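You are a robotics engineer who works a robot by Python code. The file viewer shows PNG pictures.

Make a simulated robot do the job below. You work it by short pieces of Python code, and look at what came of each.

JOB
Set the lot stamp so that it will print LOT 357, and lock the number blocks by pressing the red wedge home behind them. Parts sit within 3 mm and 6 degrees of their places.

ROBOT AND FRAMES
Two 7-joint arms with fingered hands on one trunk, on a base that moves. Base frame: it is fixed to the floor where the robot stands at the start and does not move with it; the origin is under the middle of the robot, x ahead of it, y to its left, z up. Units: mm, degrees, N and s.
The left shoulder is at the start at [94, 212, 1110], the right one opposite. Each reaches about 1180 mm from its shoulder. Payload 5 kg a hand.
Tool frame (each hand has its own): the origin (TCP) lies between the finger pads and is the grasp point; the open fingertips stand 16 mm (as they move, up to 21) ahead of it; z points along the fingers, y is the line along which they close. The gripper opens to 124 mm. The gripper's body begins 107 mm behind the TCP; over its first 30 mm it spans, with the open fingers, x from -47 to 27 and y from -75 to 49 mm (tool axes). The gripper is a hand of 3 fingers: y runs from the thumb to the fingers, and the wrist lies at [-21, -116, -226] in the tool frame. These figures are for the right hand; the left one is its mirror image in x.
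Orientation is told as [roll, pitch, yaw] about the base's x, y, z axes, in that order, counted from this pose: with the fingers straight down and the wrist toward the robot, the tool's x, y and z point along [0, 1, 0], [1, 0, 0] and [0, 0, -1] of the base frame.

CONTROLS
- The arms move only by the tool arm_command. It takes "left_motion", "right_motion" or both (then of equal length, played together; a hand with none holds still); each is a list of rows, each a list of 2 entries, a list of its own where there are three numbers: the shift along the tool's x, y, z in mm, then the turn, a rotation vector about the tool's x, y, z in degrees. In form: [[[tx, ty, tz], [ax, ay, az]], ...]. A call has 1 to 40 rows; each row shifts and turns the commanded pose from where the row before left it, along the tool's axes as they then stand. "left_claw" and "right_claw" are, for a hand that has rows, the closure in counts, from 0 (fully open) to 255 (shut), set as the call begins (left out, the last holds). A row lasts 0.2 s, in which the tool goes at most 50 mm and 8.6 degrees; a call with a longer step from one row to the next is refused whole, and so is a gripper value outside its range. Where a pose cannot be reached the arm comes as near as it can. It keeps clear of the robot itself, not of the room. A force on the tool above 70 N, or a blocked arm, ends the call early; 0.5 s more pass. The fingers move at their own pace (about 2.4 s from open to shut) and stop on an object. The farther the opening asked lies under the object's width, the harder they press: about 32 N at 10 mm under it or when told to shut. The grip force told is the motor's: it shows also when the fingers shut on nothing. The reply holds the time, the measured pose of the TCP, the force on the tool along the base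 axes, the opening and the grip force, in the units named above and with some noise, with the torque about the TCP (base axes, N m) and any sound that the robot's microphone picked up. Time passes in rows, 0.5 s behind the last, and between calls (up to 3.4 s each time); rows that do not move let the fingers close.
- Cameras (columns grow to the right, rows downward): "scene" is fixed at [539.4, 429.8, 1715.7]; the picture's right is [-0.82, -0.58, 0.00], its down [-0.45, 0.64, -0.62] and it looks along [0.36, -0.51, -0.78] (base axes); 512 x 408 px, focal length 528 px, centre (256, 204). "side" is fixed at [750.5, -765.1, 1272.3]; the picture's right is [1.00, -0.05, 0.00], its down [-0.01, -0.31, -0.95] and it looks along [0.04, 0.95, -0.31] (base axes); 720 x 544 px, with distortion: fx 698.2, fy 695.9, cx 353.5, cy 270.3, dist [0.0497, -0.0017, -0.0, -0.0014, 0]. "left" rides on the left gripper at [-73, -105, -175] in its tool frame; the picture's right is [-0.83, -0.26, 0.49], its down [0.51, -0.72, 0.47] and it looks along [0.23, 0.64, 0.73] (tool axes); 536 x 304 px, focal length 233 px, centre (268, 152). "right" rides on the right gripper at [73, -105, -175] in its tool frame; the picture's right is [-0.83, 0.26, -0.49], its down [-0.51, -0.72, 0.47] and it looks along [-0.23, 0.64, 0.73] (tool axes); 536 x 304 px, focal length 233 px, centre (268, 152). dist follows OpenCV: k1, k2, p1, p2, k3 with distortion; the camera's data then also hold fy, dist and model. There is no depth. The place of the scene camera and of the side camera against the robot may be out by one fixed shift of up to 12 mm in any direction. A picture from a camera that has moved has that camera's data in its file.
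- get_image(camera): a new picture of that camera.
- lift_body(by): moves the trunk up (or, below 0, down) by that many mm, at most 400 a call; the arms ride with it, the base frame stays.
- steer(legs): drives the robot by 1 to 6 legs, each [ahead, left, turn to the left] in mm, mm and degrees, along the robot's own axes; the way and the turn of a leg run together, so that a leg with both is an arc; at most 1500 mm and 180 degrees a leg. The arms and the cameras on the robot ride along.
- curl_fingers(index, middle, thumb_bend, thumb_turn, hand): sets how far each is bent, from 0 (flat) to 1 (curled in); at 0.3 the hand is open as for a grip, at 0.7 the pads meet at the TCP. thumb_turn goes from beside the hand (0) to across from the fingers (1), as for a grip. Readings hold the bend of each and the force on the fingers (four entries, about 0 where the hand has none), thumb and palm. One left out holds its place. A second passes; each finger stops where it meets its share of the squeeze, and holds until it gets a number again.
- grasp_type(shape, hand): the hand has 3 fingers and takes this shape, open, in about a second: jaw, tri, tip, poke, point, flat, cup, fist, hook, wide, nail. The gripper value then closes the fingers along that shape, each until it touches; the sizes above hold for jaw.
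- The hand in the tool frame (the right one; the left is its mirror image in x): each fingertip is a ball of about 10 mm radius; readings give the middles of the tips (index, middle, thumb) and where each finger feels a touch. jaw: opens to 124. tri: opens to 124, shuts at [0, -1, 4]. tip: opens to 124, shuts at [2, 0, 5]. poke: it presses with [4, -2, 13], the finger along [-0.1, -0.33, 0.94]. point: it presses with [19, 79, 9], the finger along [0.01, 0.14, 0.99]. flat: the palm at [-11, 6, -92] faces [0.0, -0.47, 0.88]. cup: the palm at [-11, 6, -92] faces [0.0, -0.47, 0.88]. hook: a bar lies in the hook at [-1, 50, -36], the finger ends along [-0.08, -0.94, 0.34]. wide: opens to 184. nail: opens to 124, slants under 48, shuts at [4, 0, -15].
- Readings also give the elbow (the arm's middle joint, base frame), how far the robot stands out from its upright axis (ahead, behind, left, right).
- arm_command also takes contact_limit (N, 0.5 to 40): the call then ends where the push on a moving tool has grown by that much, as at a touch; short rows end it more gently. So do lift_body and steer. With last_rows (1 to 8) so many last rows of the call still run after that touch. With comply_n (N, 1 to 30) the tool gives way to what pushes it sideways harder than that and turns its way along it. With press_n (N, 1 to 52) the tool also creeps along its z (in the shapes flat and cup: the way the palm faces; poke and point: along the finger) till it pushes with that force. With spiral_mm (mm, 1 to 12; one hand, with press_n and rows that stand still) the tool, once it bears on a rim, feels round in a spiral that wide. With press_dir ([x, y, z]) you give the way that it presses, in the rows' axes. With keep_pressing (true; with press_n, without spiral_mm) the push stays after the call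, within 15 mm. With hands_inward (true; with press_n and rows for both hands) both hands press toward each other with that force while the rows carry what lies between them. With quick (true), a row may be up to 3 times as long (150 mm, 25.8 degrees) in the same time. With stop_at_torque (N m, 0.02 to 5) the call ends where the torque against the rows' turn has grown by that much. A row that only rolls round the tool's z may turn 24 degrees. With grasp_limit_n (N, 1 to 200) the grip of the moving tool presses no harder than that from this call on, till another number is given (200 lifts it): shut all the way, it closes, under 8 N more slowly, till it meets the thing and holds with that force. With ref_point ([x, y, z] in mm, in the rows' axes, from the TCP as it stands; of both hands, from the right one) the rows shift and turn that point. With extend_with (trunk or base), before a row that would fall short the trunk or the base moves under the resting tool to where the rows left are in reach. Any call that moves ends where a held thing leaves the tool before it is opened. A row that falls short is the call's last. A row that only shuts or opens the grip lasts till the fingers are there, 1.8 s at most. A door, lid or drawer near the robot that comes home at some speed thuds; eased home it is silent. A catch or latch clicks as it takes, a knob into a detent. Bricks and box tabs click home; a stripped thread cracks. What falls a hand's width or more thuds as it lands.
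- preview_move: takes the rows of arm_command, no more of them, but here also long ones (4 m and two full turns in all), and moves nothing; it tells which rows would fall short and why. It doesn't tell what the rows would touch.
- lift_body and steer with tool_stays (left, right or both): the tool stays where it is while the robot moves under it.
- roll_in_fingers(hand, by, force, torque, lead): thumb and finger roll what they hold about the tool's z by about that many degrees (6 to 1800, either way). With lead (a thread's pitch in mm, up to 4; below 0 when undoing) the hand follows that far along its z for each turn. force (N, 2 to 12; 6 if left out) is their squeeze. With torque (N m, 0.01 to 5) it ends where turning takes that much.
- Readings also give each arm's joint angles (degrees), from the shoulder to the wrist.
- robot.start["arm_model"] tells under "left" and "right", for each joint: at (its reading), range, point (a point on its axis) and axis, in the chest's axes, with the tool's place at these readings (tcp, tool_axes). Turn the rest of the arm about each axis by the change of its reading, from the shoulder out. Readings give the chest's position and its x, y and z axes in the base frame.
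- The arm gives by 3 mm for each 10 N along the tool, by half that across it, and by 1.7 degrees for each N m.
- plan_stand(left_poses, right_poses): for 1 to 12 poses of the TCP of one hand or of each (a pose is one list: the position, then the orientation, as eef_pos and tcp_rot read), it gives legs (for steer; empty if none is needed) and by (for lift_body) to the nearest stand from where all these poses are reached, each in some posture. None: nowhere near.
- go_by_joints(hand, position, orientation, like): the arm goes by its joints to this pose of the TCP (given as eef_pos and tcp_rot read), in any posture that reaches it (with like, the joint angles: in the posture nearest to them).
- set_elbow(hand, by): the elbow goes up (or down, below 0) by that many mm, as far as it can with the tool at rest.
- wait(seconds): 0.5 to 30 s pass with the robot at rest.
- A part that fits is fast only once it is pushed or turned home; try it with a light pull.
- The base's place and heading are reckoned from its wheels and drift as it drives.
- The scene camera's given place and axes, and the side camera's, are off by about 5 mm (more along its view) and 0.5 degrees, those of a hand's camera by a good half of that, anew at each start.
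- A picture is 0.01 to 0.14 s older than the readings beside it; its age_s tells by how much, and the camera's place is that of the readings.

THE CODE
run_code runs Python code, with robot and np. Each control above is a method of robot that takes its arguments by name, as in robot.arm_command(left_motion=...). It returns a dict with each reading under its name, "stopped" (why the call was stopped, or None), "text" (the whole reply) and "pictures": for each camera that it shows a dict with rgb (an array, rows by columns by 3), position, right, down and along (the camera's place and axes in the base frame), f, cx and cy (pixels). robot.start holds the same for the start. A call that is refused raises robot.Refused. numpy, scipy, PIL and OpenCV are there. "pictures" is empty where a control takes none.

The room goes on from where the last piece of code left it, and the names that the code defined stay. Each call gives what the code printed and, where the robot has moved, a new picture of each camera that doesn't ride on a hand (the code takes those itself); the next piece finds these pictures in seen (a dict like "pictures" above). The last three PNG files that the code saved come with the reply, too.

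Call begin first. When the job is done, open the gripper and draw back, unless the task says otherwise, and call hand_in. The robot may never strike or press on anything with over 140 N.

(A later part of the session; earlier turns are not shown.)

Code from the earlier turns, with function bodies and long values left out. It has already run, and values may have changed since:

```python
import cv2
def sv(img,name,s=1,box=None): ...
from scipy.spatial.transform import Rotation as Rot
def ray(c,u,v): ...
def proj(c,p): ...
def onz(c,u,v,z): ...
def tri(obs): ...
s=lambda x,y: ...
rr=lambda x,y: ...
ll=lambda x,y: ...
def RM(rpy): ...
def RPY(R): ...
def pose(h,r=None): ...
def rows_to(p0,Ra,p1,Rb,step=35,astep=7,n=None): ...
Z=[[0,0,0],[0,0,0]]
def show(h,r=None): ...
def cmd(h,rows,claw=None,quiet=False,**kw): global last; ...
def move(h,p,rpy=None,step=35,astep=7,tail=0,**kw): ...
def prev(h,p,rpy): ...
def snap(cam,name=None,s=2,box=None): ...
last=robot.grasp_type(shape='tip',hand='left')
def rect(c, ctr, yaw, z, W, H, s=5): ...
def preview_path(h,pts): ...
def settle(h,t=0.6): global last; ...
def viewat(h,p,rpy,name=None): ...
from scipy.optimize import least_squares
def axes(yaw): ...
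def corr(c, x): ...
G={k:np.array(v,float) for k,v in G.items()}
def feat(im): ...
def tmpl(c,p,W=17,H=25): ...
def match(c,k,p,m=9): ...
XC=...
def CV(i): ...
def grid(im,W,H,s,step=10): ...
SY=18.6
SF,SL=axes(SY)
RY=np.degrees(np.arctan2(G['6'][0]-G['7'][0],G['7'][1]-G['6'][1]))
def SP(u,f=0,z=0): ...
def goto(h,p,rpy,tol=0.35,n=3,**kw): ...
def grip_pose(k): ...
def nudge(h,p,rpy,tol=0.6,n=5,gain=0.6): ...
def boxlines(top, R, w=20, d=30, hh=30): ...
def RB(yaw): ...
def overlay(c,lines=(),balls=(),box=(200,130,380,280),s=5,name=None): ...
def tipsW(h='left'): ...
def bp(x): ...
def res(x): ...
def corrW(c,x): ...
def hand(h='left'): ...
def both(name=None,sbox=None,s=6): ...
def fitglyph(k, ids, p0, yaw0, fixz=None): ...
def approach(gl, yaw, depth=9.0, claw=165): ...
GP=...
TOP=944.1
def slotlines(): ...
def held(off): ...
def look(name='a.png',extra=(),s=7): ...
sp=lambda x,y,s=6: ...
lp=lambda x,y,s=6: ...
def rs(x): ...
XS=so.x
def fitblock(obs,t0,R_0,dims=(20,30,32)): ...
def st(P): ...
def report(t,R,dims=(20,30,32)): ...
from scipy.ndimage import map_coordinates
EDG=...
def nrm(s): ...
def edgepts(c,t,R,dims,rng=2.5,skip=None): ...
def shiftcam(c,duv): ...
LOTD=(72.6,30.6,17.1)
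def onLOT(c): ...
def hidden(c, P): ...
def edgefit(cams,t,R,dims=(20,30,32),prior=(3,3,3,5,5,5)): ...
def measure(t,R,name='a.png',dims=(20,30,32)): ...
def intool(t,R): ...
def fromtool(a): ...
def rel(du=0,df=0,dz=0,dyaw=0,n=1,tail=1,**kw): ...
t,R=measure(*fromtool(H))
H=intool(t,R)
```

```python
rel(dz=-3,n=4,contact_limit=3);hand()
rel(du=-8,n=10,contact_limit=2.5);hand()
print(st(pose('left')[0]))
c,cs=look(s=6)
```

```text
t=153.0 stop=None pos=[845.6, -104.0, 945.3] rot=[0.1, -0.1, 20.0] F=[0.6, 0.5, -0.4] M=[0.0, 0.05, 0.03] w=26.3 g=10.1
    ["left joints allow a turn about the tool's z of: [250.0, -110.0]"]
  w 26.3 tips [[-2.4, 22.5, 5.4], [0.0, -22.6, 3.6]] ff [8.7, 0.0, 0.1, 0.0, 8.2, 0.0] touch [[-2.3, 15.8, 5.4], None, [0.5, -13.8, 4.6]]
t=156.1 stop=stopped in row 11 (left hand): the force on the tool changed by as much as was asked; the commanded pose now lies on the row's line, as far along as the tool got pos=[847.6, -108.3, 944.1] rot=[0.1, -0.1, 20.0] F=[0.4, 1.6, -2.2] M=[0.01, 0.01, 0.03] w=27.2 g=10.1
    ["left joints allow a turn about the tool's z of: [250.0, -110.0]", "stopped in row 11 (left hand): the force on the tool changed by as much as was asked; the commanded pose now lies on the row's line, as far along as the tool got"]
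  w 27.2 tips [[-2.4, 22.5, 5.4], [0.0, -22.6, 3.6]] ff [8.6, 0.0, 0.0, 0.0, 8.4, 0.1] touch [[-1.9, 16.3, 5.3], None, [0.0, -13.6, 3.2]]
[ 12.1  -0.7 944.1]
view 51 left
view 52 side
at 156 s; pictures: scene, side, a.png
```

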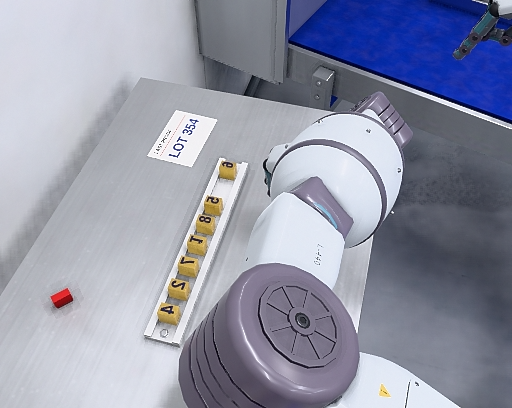

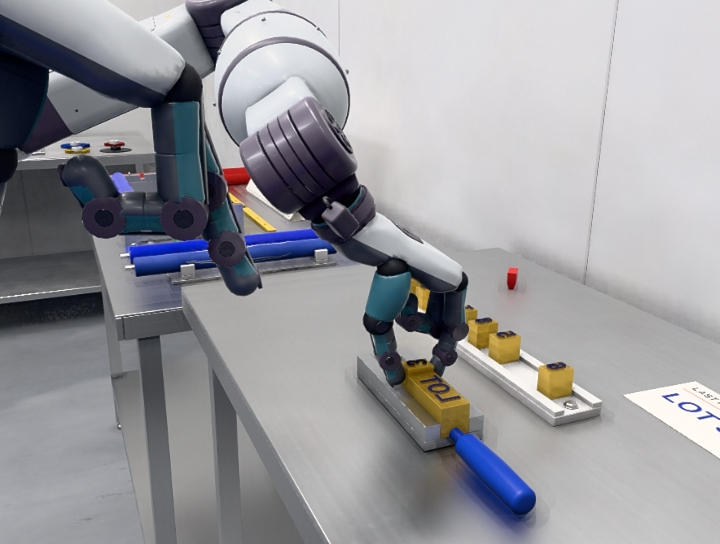

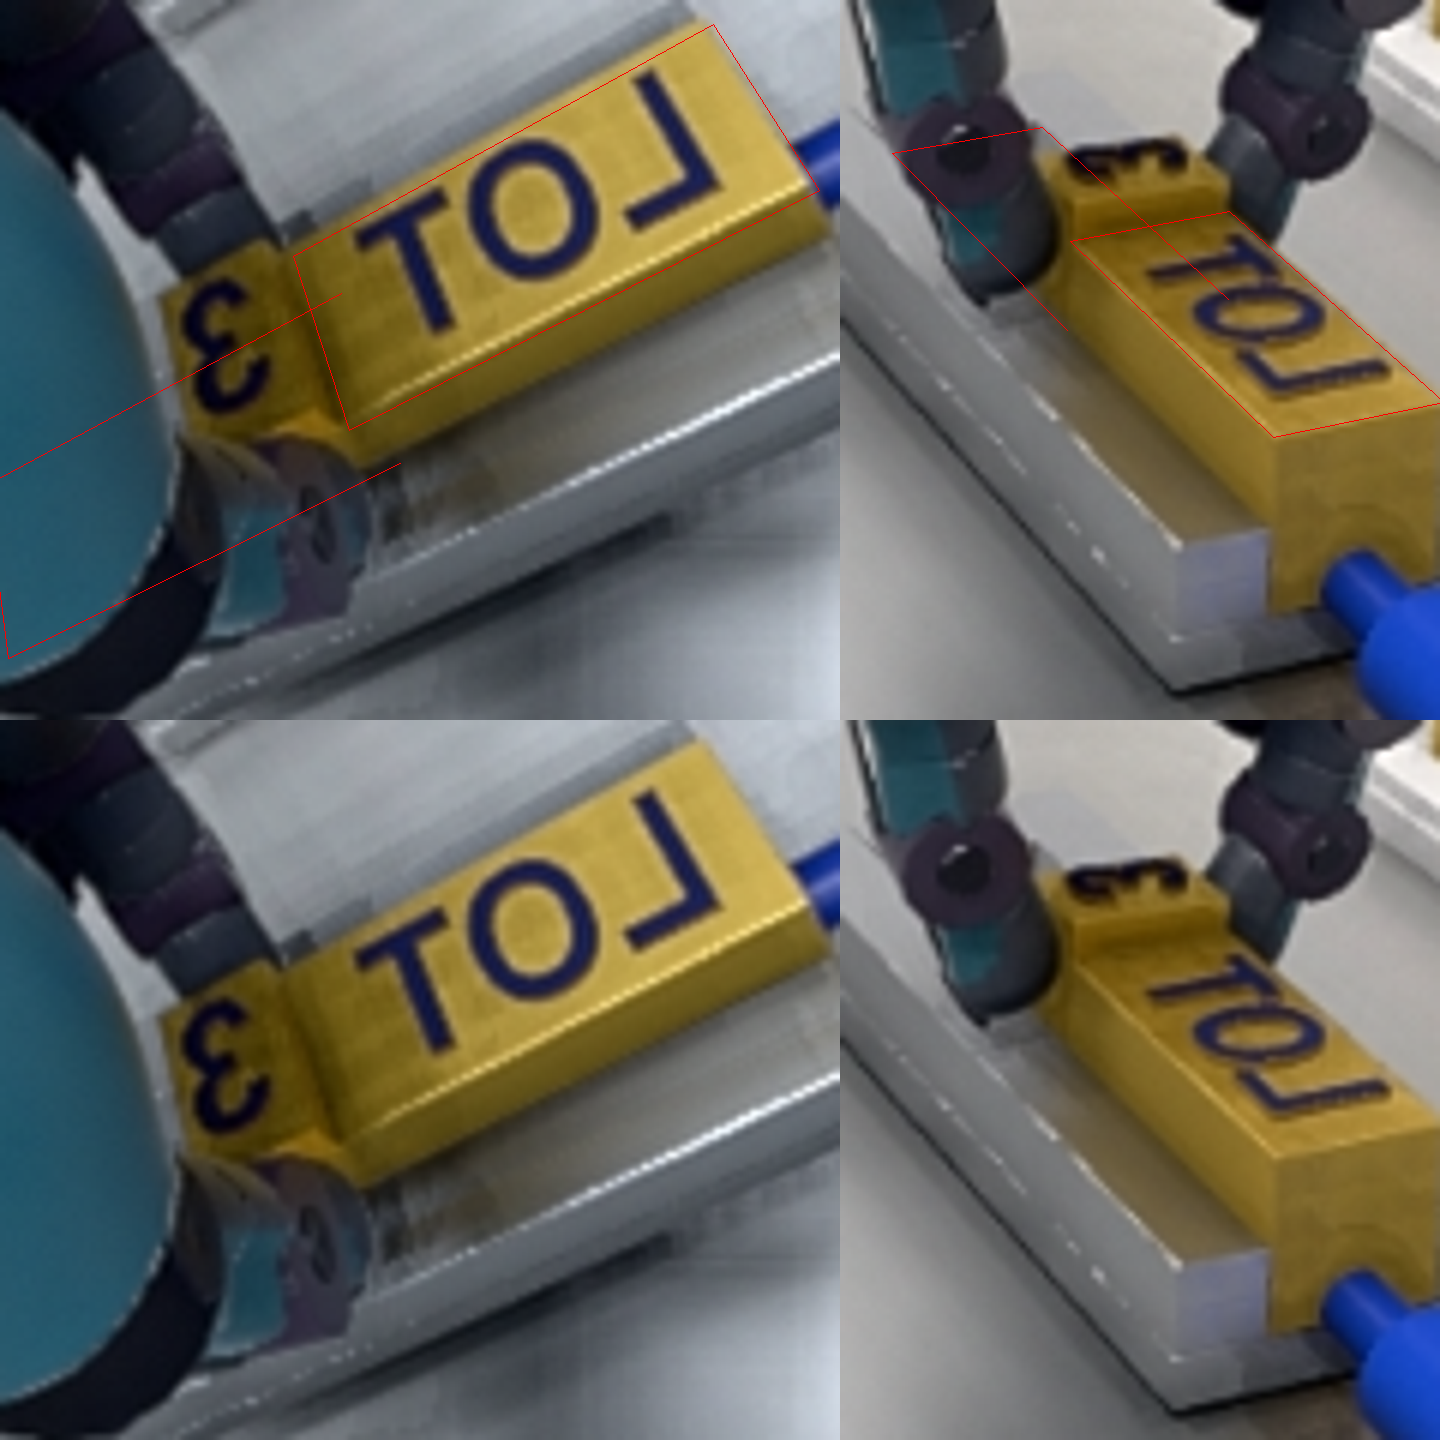

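```python
rel(dz=-5,n=8,contact_limit=3);hand()
cmd('left',[Z]*3,claw=182);hand()
cmd('left',[Z],claw=165,quiet=True)
rel(dz=35,n=5)
move('left',SP(75,-10,985),[0,0,SY],tail=2);settle('left')
c=corr(snap('left'),XC);cs=corrW(snap('side'),XS)
def stampview(c,cs,name='a.png',L=()):
    u,v=proj(c,SP(20,0,935))[0].astype(int);u2,v2=proj(cs,SP(20,0,935))[0].astype(int)
    sv(np.hstack([overlay(c,L,box=(u-65,v-55,u+65,v+55),s=6),overlay(cs,L,box=(u2-55,v2-50,u2+55,v2+60),s=6)]),name)
stampview(c,cs)
```

```text
t=157.3 stop=stopped in row 4 (left hand): the force on the tool changed by as much as was asked; the commanded pose now lies on the row's line, as far along as the tool got pos=[847.6, -108.1, 943.6] rot=[0.1, -0.2, 20.0] F=[0.3, 1.3, -0.7] M=[0.01, -0.03, 0.01] w=27.1 g=9.8
    ["left joints allow a turn about the tool's z of: [250.0, -110.0]", "stopped in row 4 (left hand): the force on the tool changed by as much as was asked; the commanded pose now lies on the row's line, as far along as the tool got"]
  w 27.1 tips [[-2.4, 22.5, 5.4], [0.0, -22.6, 3.6]] ff [10.2, 0.1, 0.1, 0.1, 8.7, 0.1] touch [[-1.9, 17.3, 6.1], None, [0.5, -14.1, 3.1]]
t=158.9 stop=None pos=[847.5, -108.2, 943.8] rot=[0.1, -0.1, 20.0] F=[-0.5, -0.1, 0.9] M=[-0.01, 0.02, -0.02] w=34.3 g=0.0
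    ["left joints allow a turn about the tool's z of: [250.0, -110.0]"]
  w 34.3 tips [[-1.0, 27.3, 5.5], [0.3, -26.7, 4.4]] ff [0.4, 0.0, 0.0, 0.0, 0.0, 0.1] touch [[-4.8, 30.0, 17.4], None, None]
t=161.3 stop=None pos=[847.8, -108.8, 981.2] rot=[0.1, -0.1, 20.0] F=[-0.3, 0.9, -0.6] M=[0.01, 0.02, 0.01] w=44.2 g=0.1
    ["left joints allow a turn about the tool's z of: [250.0, -110.0]"]
t=162.5 stop=None pos=[818.8, -51.7, 985.0] rot=[0.1, -0.2, 18.6] F=[1.0, -0.1, -0.1] M=[0.02, -0.01, 0.01] w=44.4 g=0.0
    ["left joints allow a turn about the tool's z of: [250.0, -110.0]"]
view 53 left
view 54 side
at 163 s; pictures: scene, side, a.png
```

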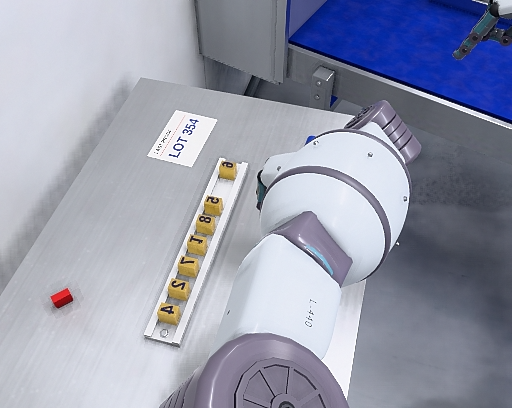

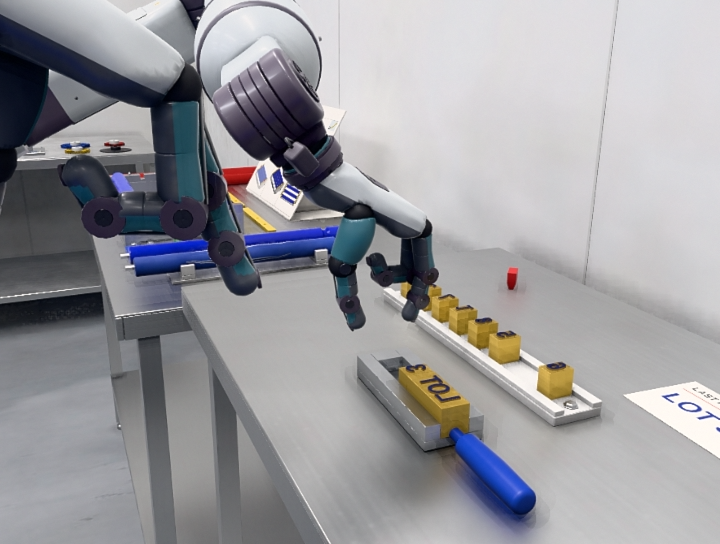

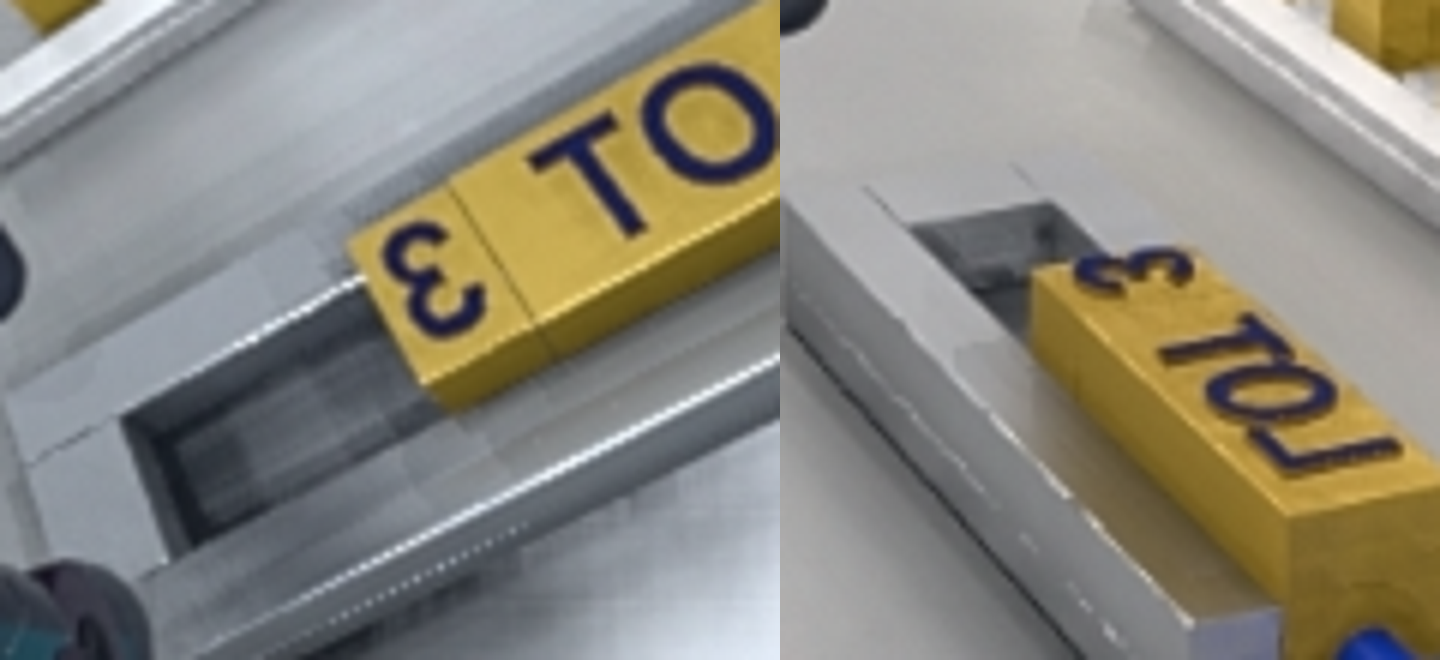

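```python
def pick(k):
    global GP
    move('left',G[k]+[0,0,45],[0,0,RY],step=25,quiet=True)
    g=approach(G[k],RY,depth=9.3)
    if g is None: return False
    cmd('left',[Z],claw=180,quiet=True)
    ims=[both(s=5)]
    cmd('left',[Z]*6,claw=255,grasp_limit_n=10);hand()
    GP=pose('left')
    ims.append(both(s=5))
    cmd('left',rows_to(*GP,GP[0]+[0,0,10],GP[1],step=2));hand()
    ims.append(both(s=5))
    sv(np.vstack(ims),'a.png')
pick('5')
```

```text
err(tool) [ 0.2 -0.3 -0.3] [-0.2, -0.1, 19.8] [0.7, -0.1, 0.2] 1
t=170.7 stop=None pos=[966.2, -23.1, 941.7] rot=[0.0, 0.2, 20.0] F=[0.2, 0.0, 0.3] M=[-0.03, 0.01, 0.01] w=44.4 g=0.1
    ["left joints allow a turn about the tool's z of: [180.0, -120.0]"]
err(tool) [1.1 1.  0.6] [0.0, 0.1, 19.9] [-0.2, 0.4, 0.2] 3
view 55 left
view 56 side
t=176.6 stop=None pos=[966.2, -22.1, 938.4] rot=[0.0, 0.2, 19.9] F=[0.1, -0.6, 0.2] M=[0.01, -0.01, -0.01] w=24.1 g=10.0
    ["left joints allow a turn about the tool's z of: [180.0, -120.0]"]
  w 24.1 tips [[-2.0, 21.2, 4.4], [-0.4, -24.3, 4.3]] ff [9.2, 0.0, 0.0, 0.0, 9.4, 0.0] touch [[-2.4, 13.8, 5.1], None, [0.1, -15.5, 4.6]]
view 57 left
view 58 side
t=177.9 stop=None pos=[966.2, -23.7, 947.5] rot=[0.0, 0.1, 19.9] F=[-0.5, 0.1, -1.0] M=[-0.01, -0.03, 0.01] w=24.1 g=10.1
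    ["left joints allow a turn about the tool's z of: [180.0, -120.0]"]
  w 24.1 tips [[-2.0, 21.2, 4.4], [-0.4, -24.3, 4.3]] ff [9.0, 0.0, 0.0, 0.1, 9.1, 0.1] touch [[-2.0, 14.5, 4.7], None, [-0.7, -15.9, 3.7]]
view 59 left
view 60 side
at 178 s; pictures: scene, side, a.png
```

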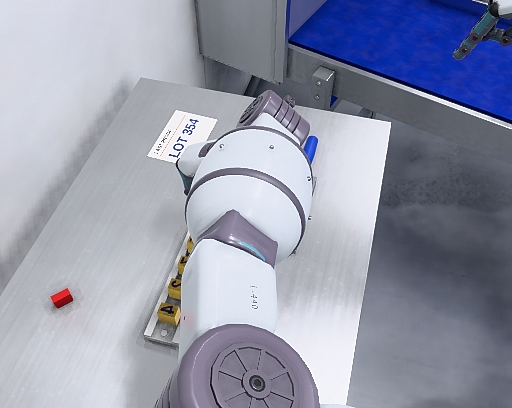

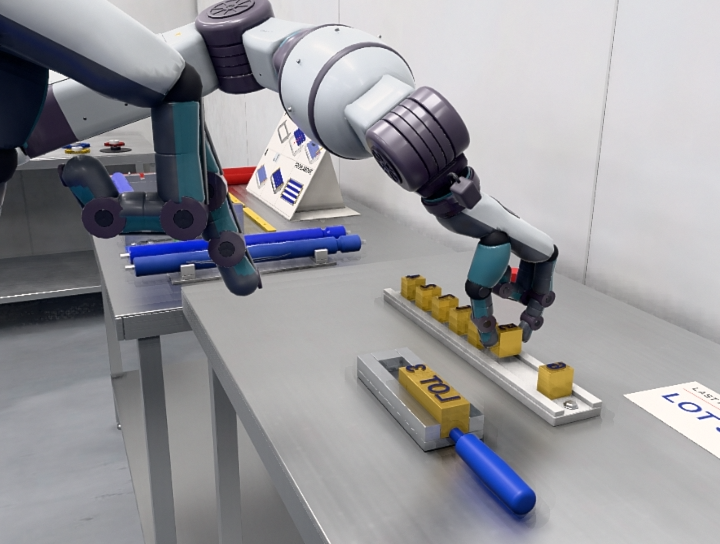

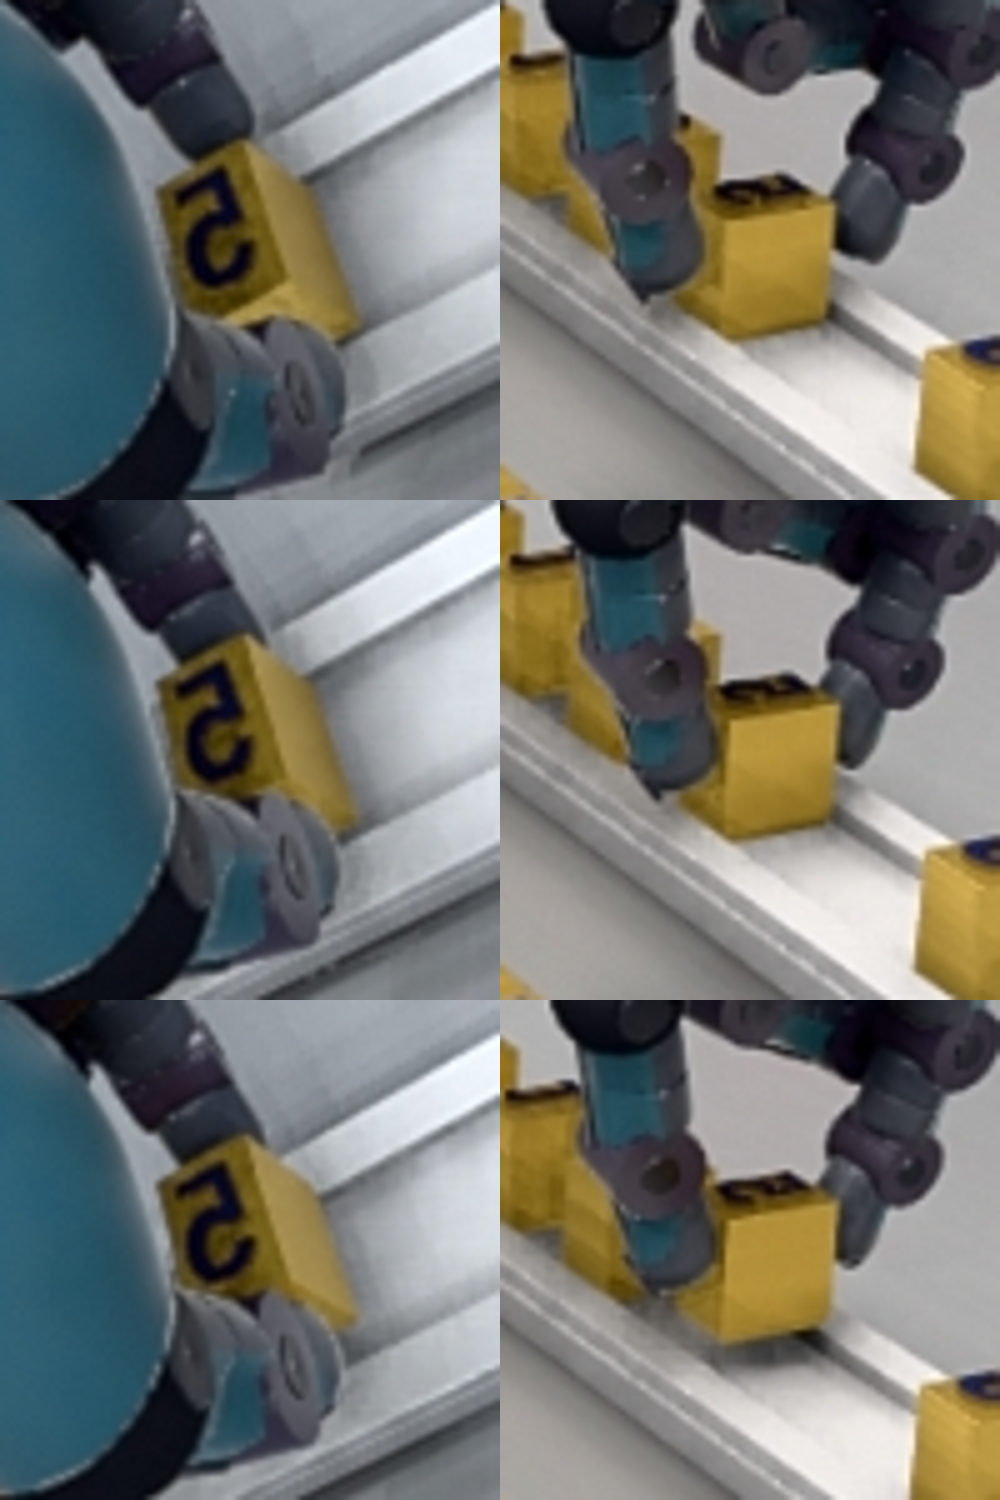

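```python
NIN=1
def onLOT(c):
    Lg=72.6+20*NIN;t=SP(20*NIN-Lg/2,0,TOP);R=RB(SY)
    for it in range(3):
        E=edgepts(c,t,R,(Lg,30.6,17.1),skip=lambda c,P:hidden(c,P))
        so=least_squares(lambda x:[w*n@(proj(c,t+R@P)[0]+x-uv) for P,uv,n,w in E],[0,0],loss='cauchy',f_scale=.4)
        c=shiftcam(c,so.x)
    return c
def hover(u):
    p=pose('left')[0];move('left',[p[0],p[1],990],None,step=8,quiet=True)
    move('left',SP(u,-0.5,990),[0,0,SY+0.7],step=15,astep=5,tail=1);hand()
    move('left',SP(u,-0.5,962),[0,0,SY+0.7],step=5,tail=2);hand()
hover(43)
t,R=measure(*held([-1.2,0.3,-5.5]));H=intool(t,R)
```

```text
t=182.1 stop=None pos=[837.7, -77.0, 992.3] rot=[0.4, 0.2, 19.5] F=[0.3, 0.9, -1.8] M=[0.02, 0.03, -0.01] w=24.1 g=8.9
    ["left joints allow a turn about the tool's z of: [250.0, -110.0]"]
  w 24.1 tips [[-2.0, 21.2, 4.4], [0.8, -24.0, 3.7]] ff [9.2, 0.0, 0.0, 0.0, 9.3, 0.1] touch [[-2.2, 14.3, 4.7], None, [0.8, -16.0, 3.7]]
t=184.0 stop=None pos=[836.7, -80.6, 959.1] rot=[-0.1, 0.1, 19.4] F=[0.2, 0.4, -1.2] M=[0.0, 0.01, 0.0] w=24.2 g=10.3
    ["left joints allow a turn about the tool's z of: [250.0, -110.0]"]
  w 24.2 tips [[-2.0, 21.2, 4.4], [0.8, -24.0, 3.7]] ff [9.6, 0.1, 0.0, 0.1, 9.7, 0.1] touch [[-1.6, 13.7, 5.9], None, [-0.3, -16.0, 3.5]]
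view 61 left
view 62 side
shift [ 0.3  0.5  0.2 -0. ]
118 pts, median res 0.18
top [ 40.4  -2.2 965.2] bottom [ 41.4  -1.5 933.2] rot vs slot (about along, across, up) [ 1.1  1.9 -2. ]
top in tool [-1.5 -0.  -6.1] tcp [ 41.9  -2.2 959.1]
at 184 s; pictures: scene, side, a.png
```

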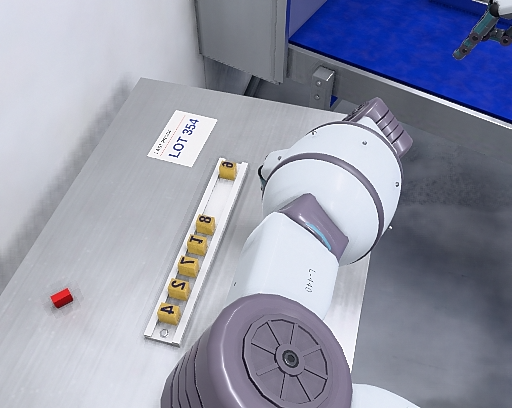

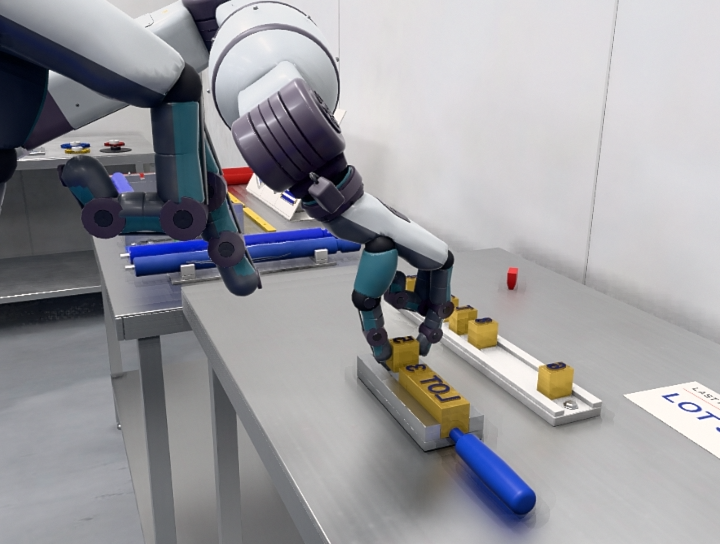

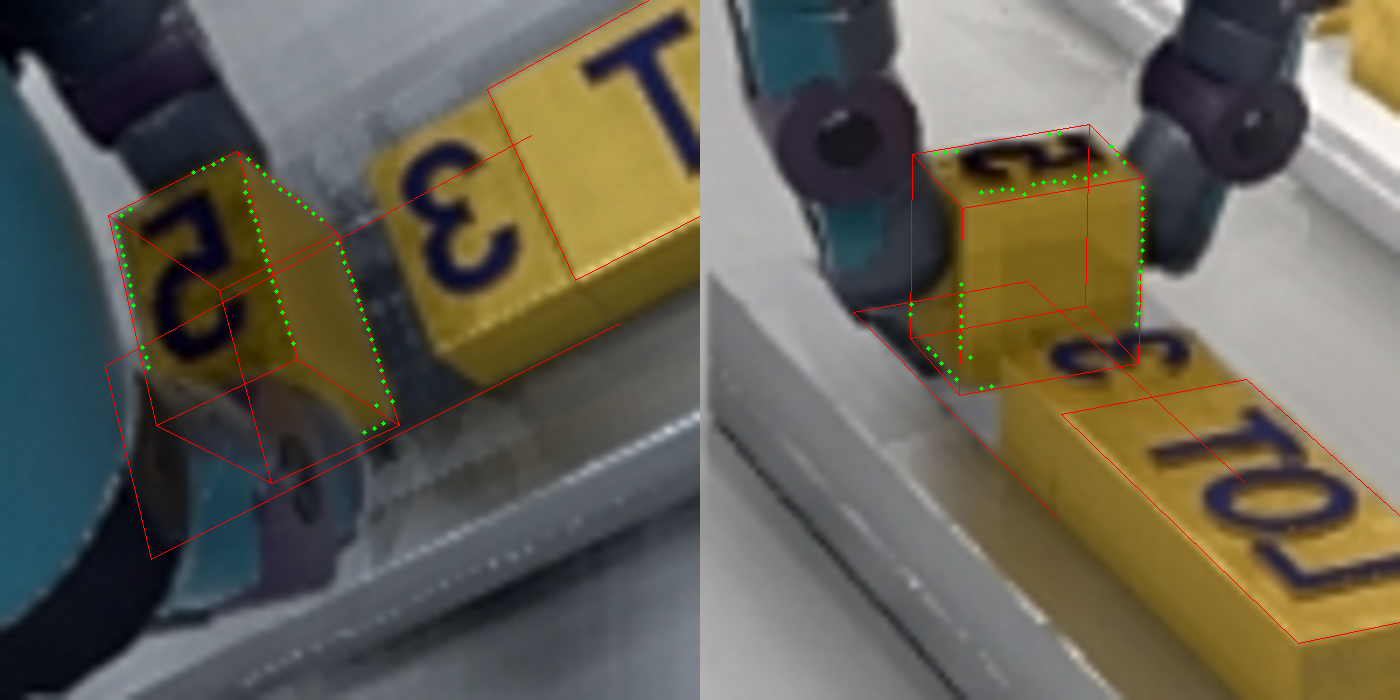

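```python
rel(du=-1.5,df=1.7,dz=-3,dyaw=1.5,n=3);hand()
t,R=measure(*fromtool(H));H=intool(t,R)
```

```text
t=184.8 stop=None pos=[838.1, -80.9, 955.7] rot=[-0.2, 0.2, 20.3] F=[0.7, 0.2, -1.4] M=[0.0, 0.04, 0.0] w=24.2 g=10.3
    ["left joints allow a turn about the tool's z of: [250.0, -110.0]"]
  w 24.2 tips [[-2.0, 21.2, 4.4], [0.8, -24.0, 3.7]] ff [9.6, 0.0, 0.0, 0.0, 9.5, 0.1] touch [[-1.7, 13.6, 5.2], None, [-0.9, -16.8, 4.3]]
view 63 left
view 64 side
shift [ 0.4  0.9  0.2 -0.1]
119 pts, median res 0.22
top [ 39.1  -0.7 962.4] bottom [ 40.1   1.3 930.5] rot vs slot (about along, across, up) [ 3.5  1.8 -0.7]
top in tool [-2.1  0.1 -6.7] tcp [ 41.1  -0.9 955.7]
at 185 s; pictures: scene, side, a.png
```

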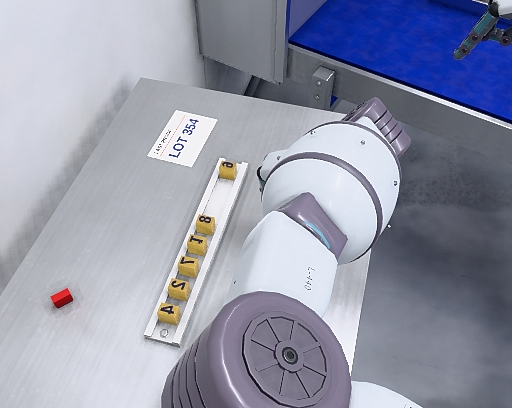

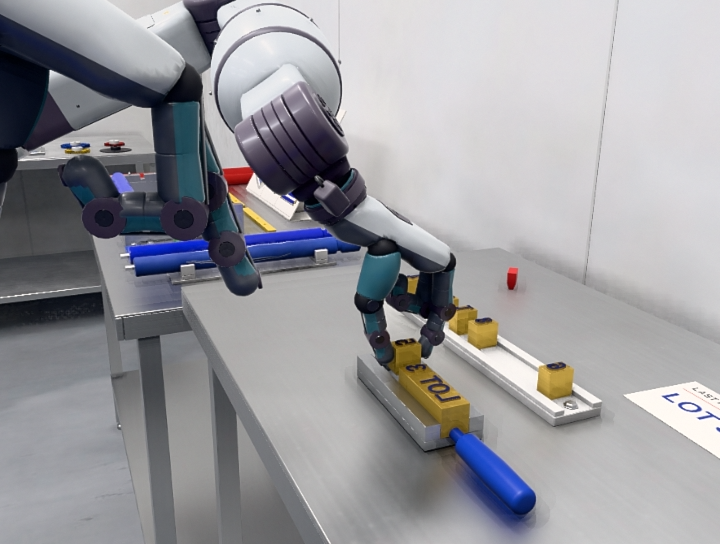

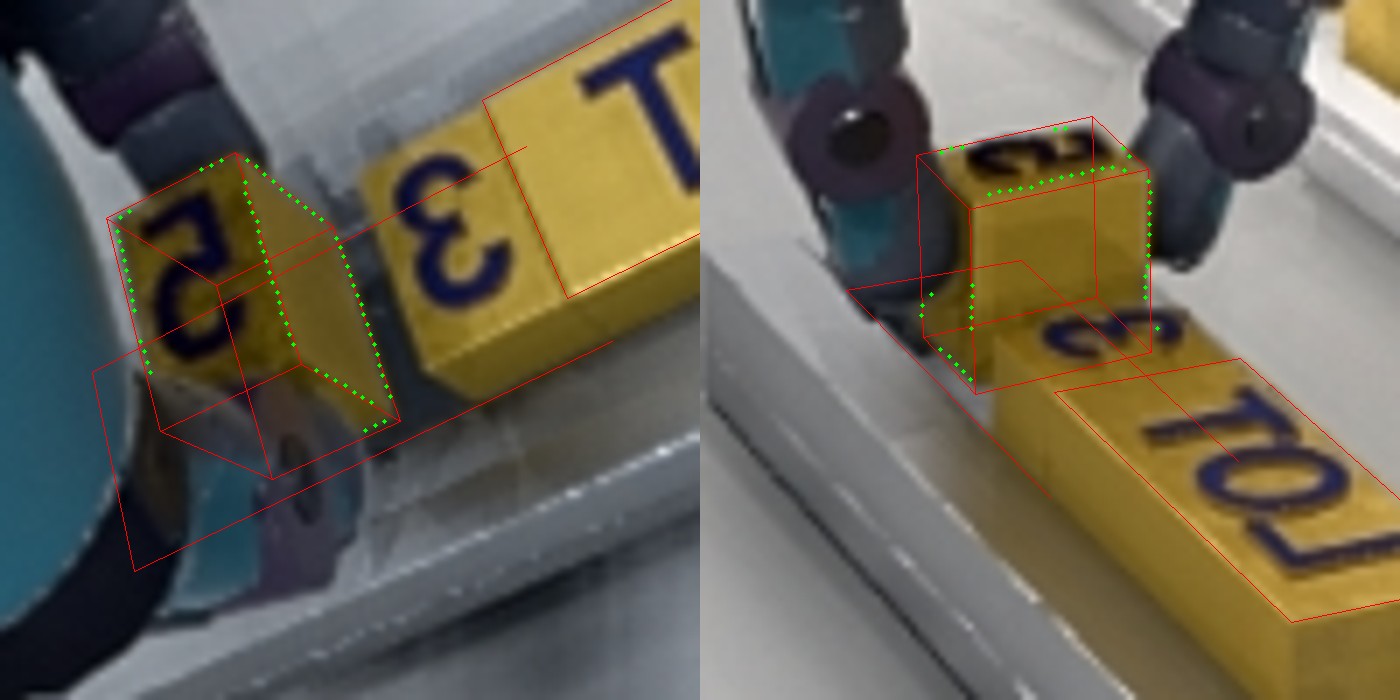

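```python
rel(df=-0.3,dz=-9,n=12,contact_limit=3);hand();print(st(pose('left')[0]))
c,cs=look(s=6)
```

```text
t=187.6 stop=None pos=[838.9, -82.2, 949.5] rot=[-0.2, 0.1, 20.3] F=[0.1, 0.0, -1.3] M=[0.02, 0.03, -0.01] w=23.2 g=10.1
    ["left joints allow a turn about the tool's z of: [250.0, -100.0]"]
  w 23.2 tips [[-2.4, 22.0, 5.9], [-0.3, -22.9, 3.0]] ff [8.4, 0.0, 0.0, 0.0, 8.5, 0.1] touch [[-1.2, 15.2, 5.3], None, [-0.7, -14.6, 3.9]]
[ 39.6  -0.6 949.5]
view 65 left
view 66 side
at 188 s; pictures: scene, side, a.png
```

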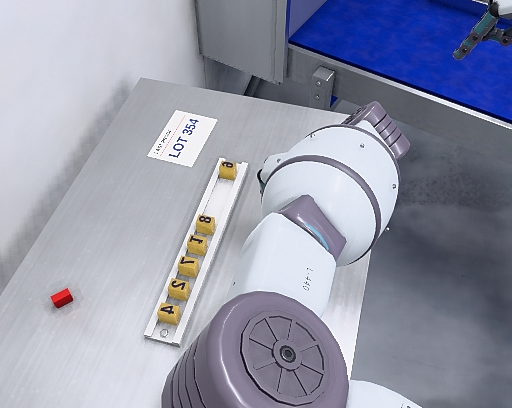

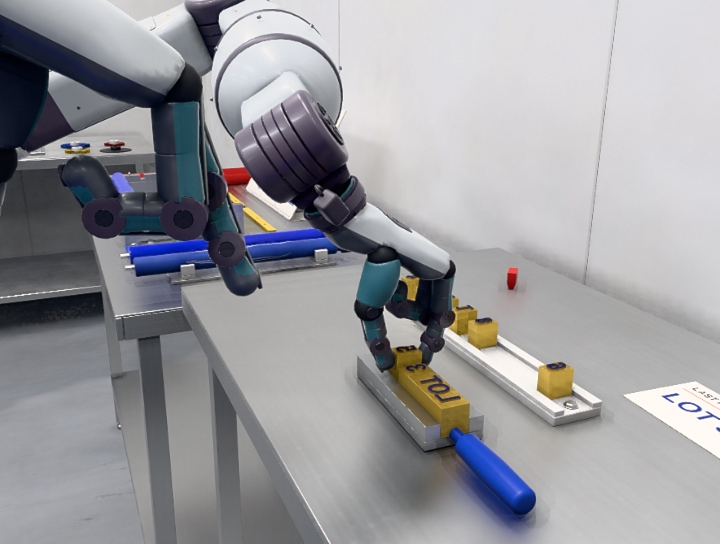

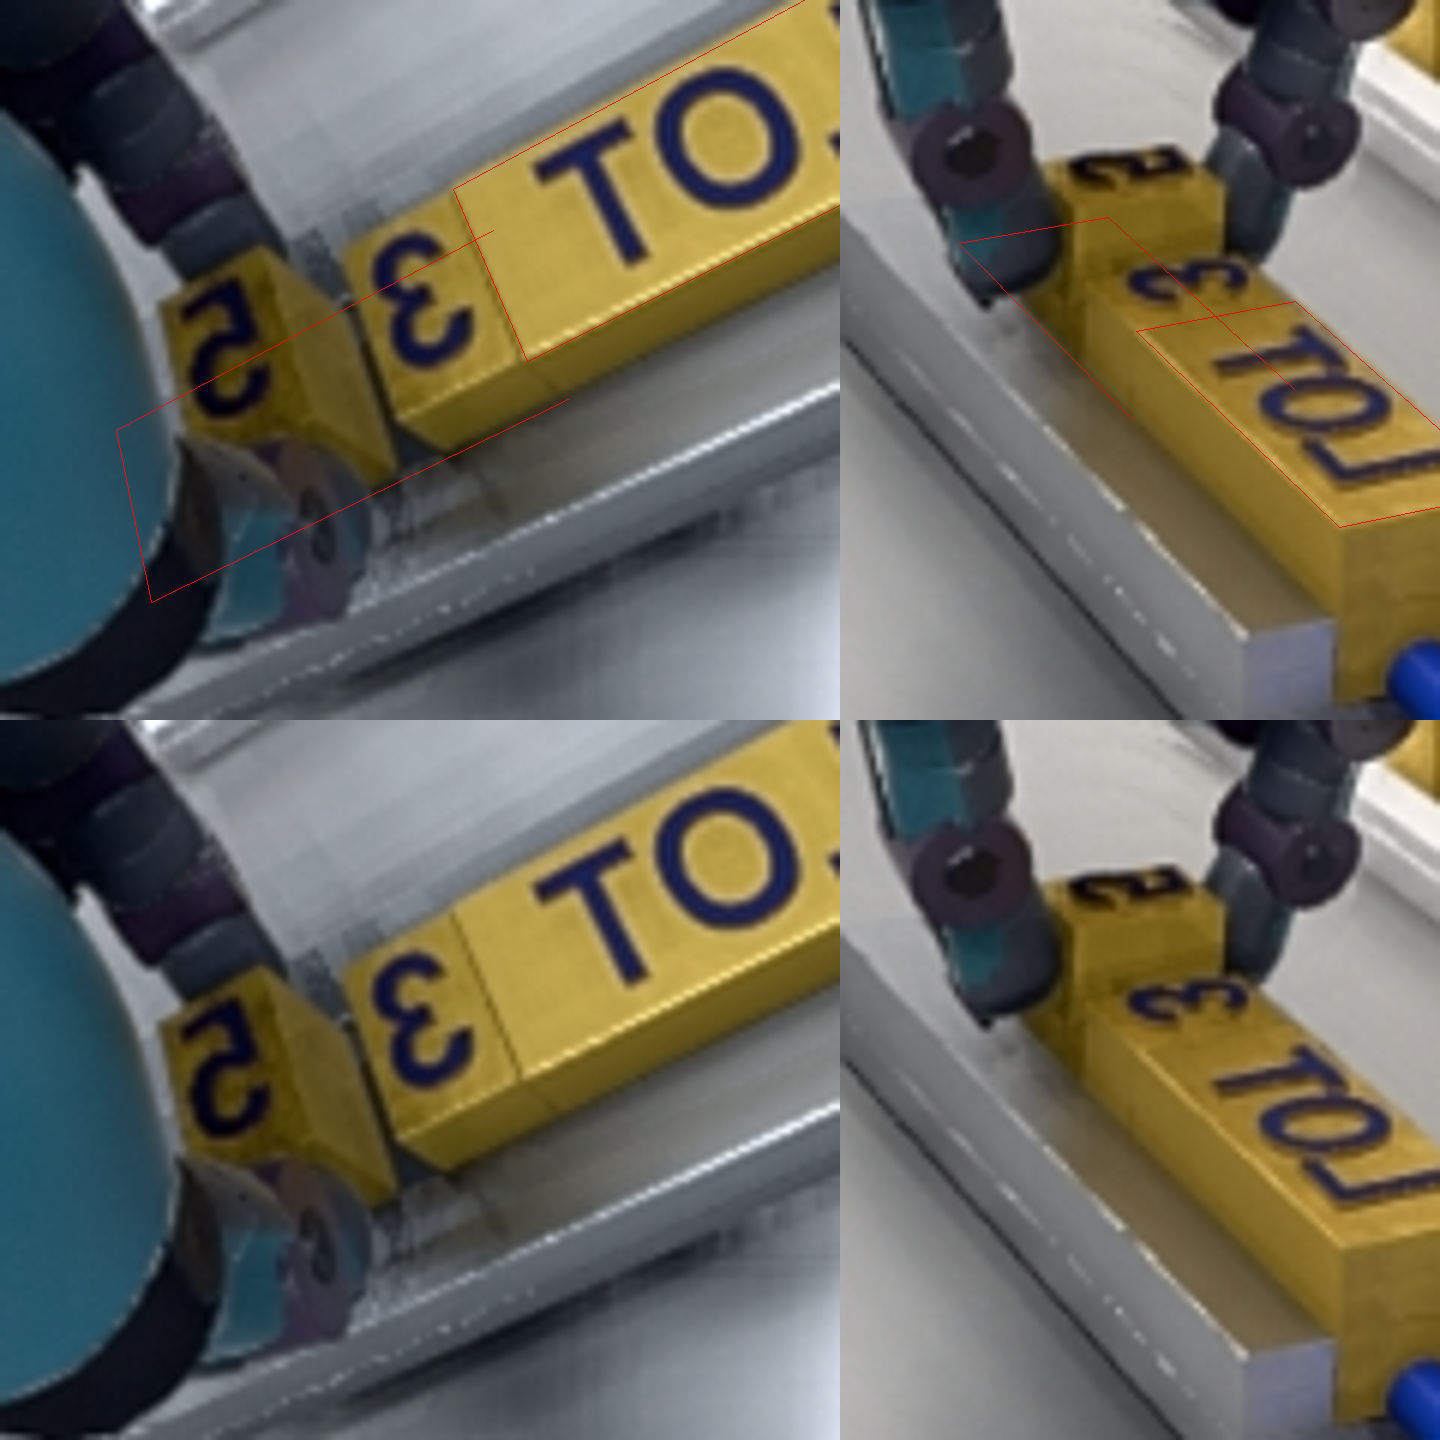

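```python
rel(dz=-3.5,n=5,contact_limit=3);hand()
rel(du=-13,n=15,contact_limit=2.5);hand()
print(st(pose('left')[0]))
c,cs=look(s=6)
```

```text
t=189.3 stop=None pos=[839.8, -83.5, 945.3] rot=[-0.2, 0.1, 20.3] F=[-0.1, 0.3, -1.3] M=[0.0, 0.04, -0.01] w=26.4 g=10.2
    ["left joints allow a turn about the tool's z of: [250.0, -100.0]"]
  w 26.4 tips [[-2.7, 22.1, 4.9], [-0.3, -22.9, 3.0]] ff [9.1, 0.0, 0.0, 0.0, 8.9, 0.0] touch [[-1.6, 14.8, 4.8], None, [0.5, -15.0, 3.3]]
t=192.2 stop=stopped in row 12 (left hand): the force on the tool changed by as much as was asked; the commanded pose now lies on the row's line, as far along as the tool got pos=[842.2, -90.4, 944.6] rot=[-0.2, 0.1, 20.3] F=[-1.3, 2.1, -1.3] M=[0.02, -0.02, 0.02] w=26.4 g=10.3
    ["left joints allow a turn about the tool's z of: [250.0, -100.0]", "stopped in row 12 (left hand): the force on the tool changed by as much as was asked; the commanded pose now lies on the row's line, as far along as the tool got"]
  w 26.4 tips [[-2.7, 22.1, 4.9], [-0.3, -22.9, 3.0]] ff [8.9, 0.1, 0.0, 0.0, 9.3, 0.1] touch [[-3.0, 15.4, 6.7], None, [0.1, -14.8, 3.2]]
[ 30.8  -0.1 944.6]
view 67 left
view 68 side
at 192 s; pictures: scene, side, a.png
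```

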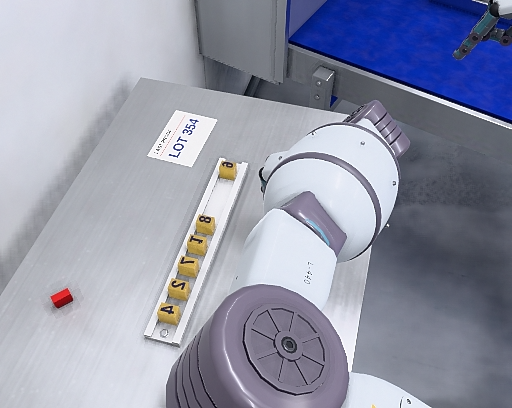

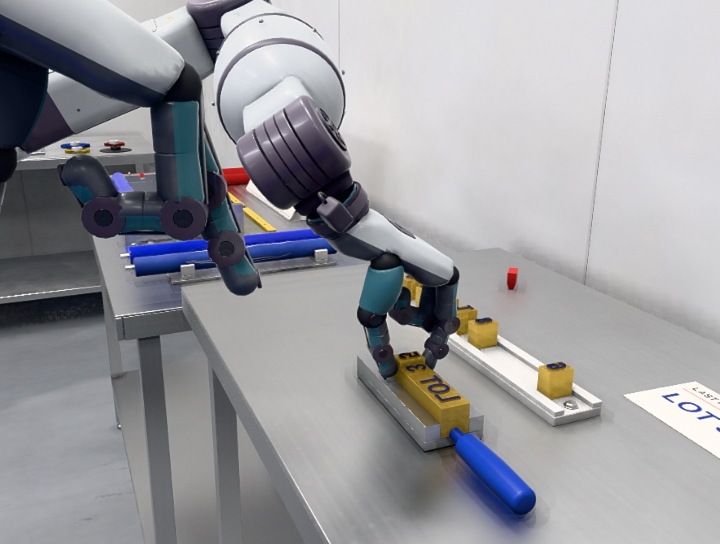

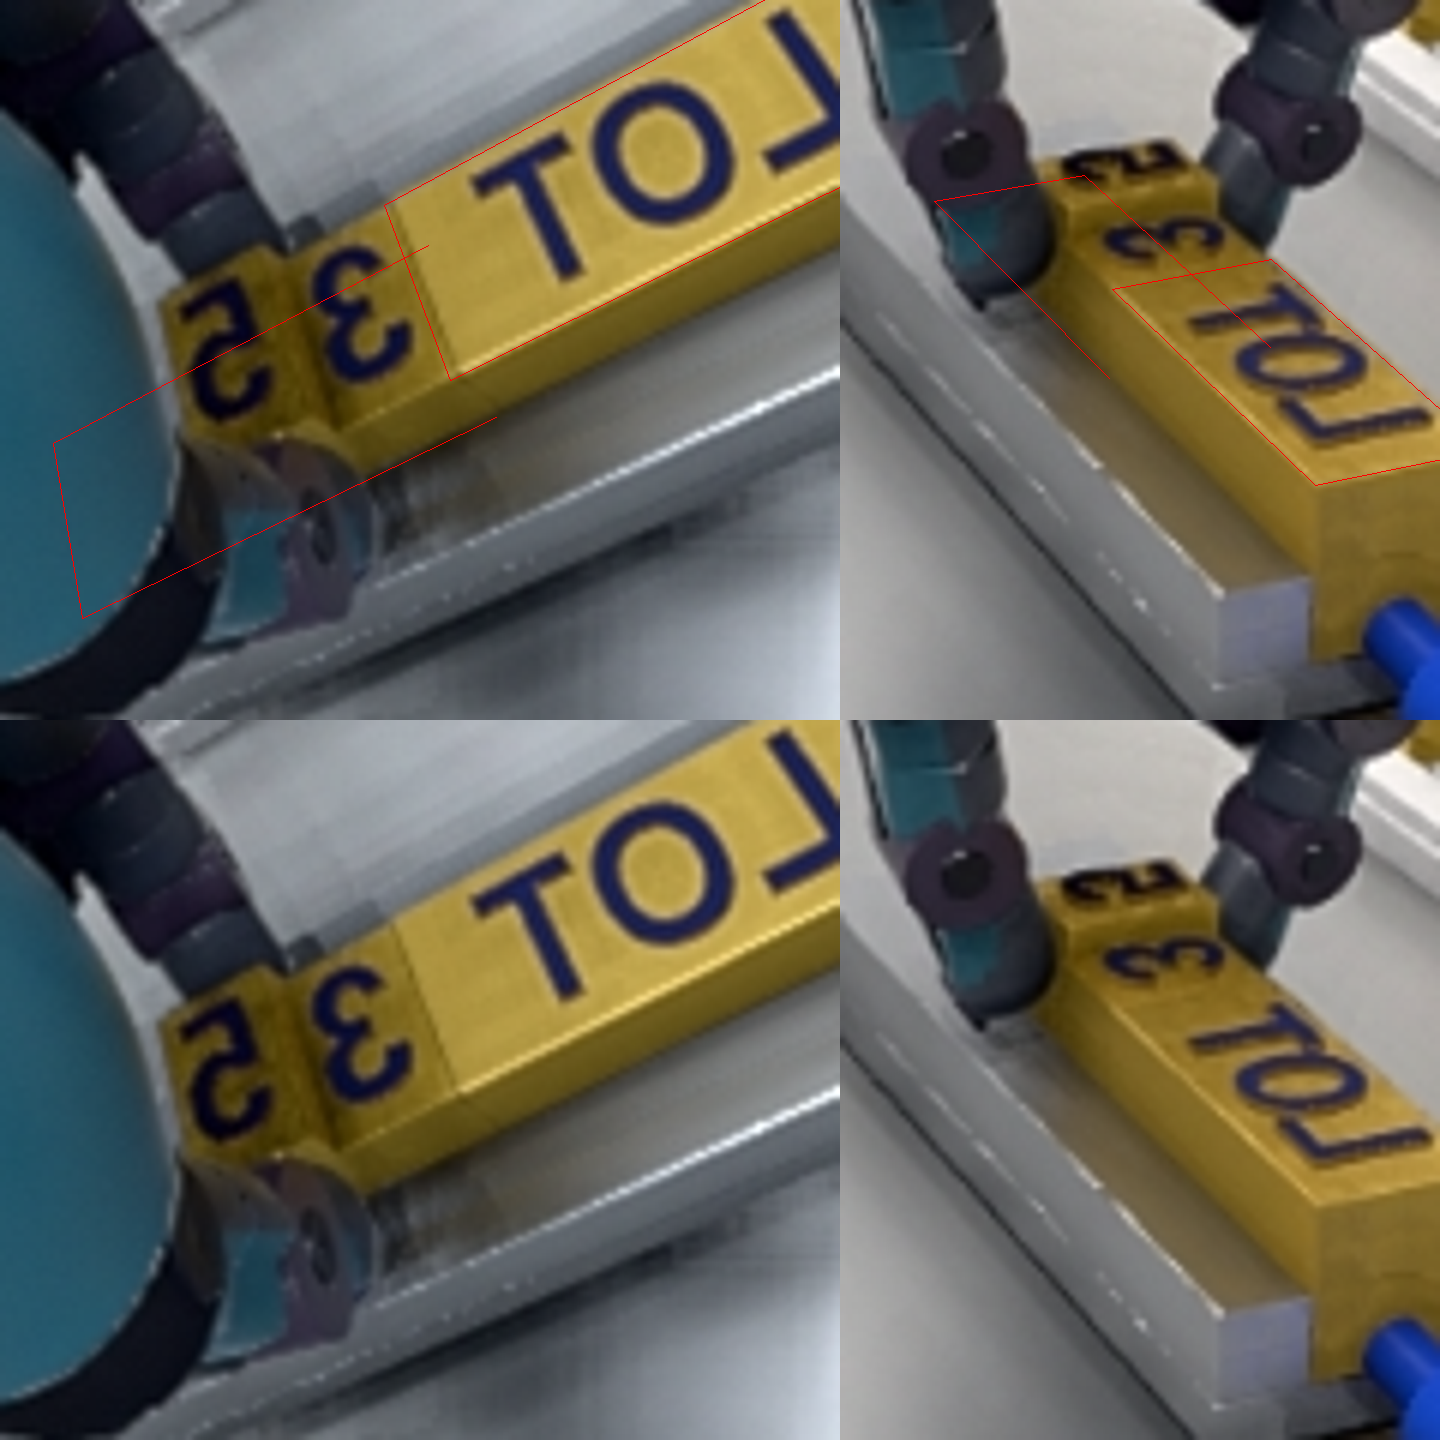

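```python
def letgo():
    rel(dz=-4,n=7,contact_limit=3);hand()
    cmd('left',[Z]*3,claw=182);hand()
    cmd('left',[Z],claw=165,quiet=True)
    rel(dz=35,n=5)
    move('left',SP(90,-10,985),[0,0,SY],tail=2);settle('left')
    c=corr(snap('left'),XC);cs=corrW(snap('side'),XS)
    stampview(c,cs)
letgo()
```

```text
t=193.6 stop=stopped in row 4 (left hand): the force on the tool changed by as much as was asked; the commanded pose now lies on the row's line, as far along as the tool got pos=[842.2, -90.2, 944.8] rot=[-0.2, -0.1, 20.3] F=[-0.8, 1.3, 0.1] M=[0.0, -0.03, -0.05] w=24.7 g=10.0
    ["left joints allow a turn about the tool's z of: [250.0, -100.0]", "stopped in row 4 (left hand): the force on the tool changed by as much as was asked; the commanded pose now lies on the row's line, as far along as the tool got"]
  w 24.7 tips [[-2.7, 22.1, 4.9], [-0.3, -22.9, 3.0]] ff [10.8, 0.0, 0.0, 0.0, 8.9, 0.1] touch [[-3.0, 17.2, 7.3], None, [-1.0, -14.6, 4.2]]
t=195.2 stop=None pos=[842.5, -89.3, 945.0] rot=[-0.1, 0.1, 20.8] F=[0.8, 1.5, 1.3] M=[0.0, 0.01, 0.02] w=36.8 g=0.1
    ["left joints allow a turn about the tool's z of: [250.0, -100.0]"]
  w 36.8 tips [[-0.9, 28.0, 6.2], [0.0, -28.7, 3.8]] ff [0.8, 0.1, 0.0, 0.0, 0.6, 0.0] touch [[-5.6, 30.2, 16.3], None, [-4.6, -32.7, 16.5]]
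t=197.6 stop=None pos=[840.4, -92.5, 979.3] rot=[-0.1, 0.0, 20.8] F=[-0.2, -0.5, 0.1] M=[-0.02, 0.01, 0.0] w=43.6 g=0.1
    ["left joints allow a turn about the tool's z of: [250.0, -110.0]"]
t=198.9 stop=None pos=[813.3, -32.9, 984.7] rot=[-0.1, -0.2, 18.6] F=[-0.1, -0.2, 0.1] M=[-0.02, 0.01, 0.0] w=43.6 g=0.0
    ["left joints allow a turn about the tool's z of: [250.0, -110.0]"]
view 69 left
view 70 side
at 199 s; pictures: scene, side, a.png
```

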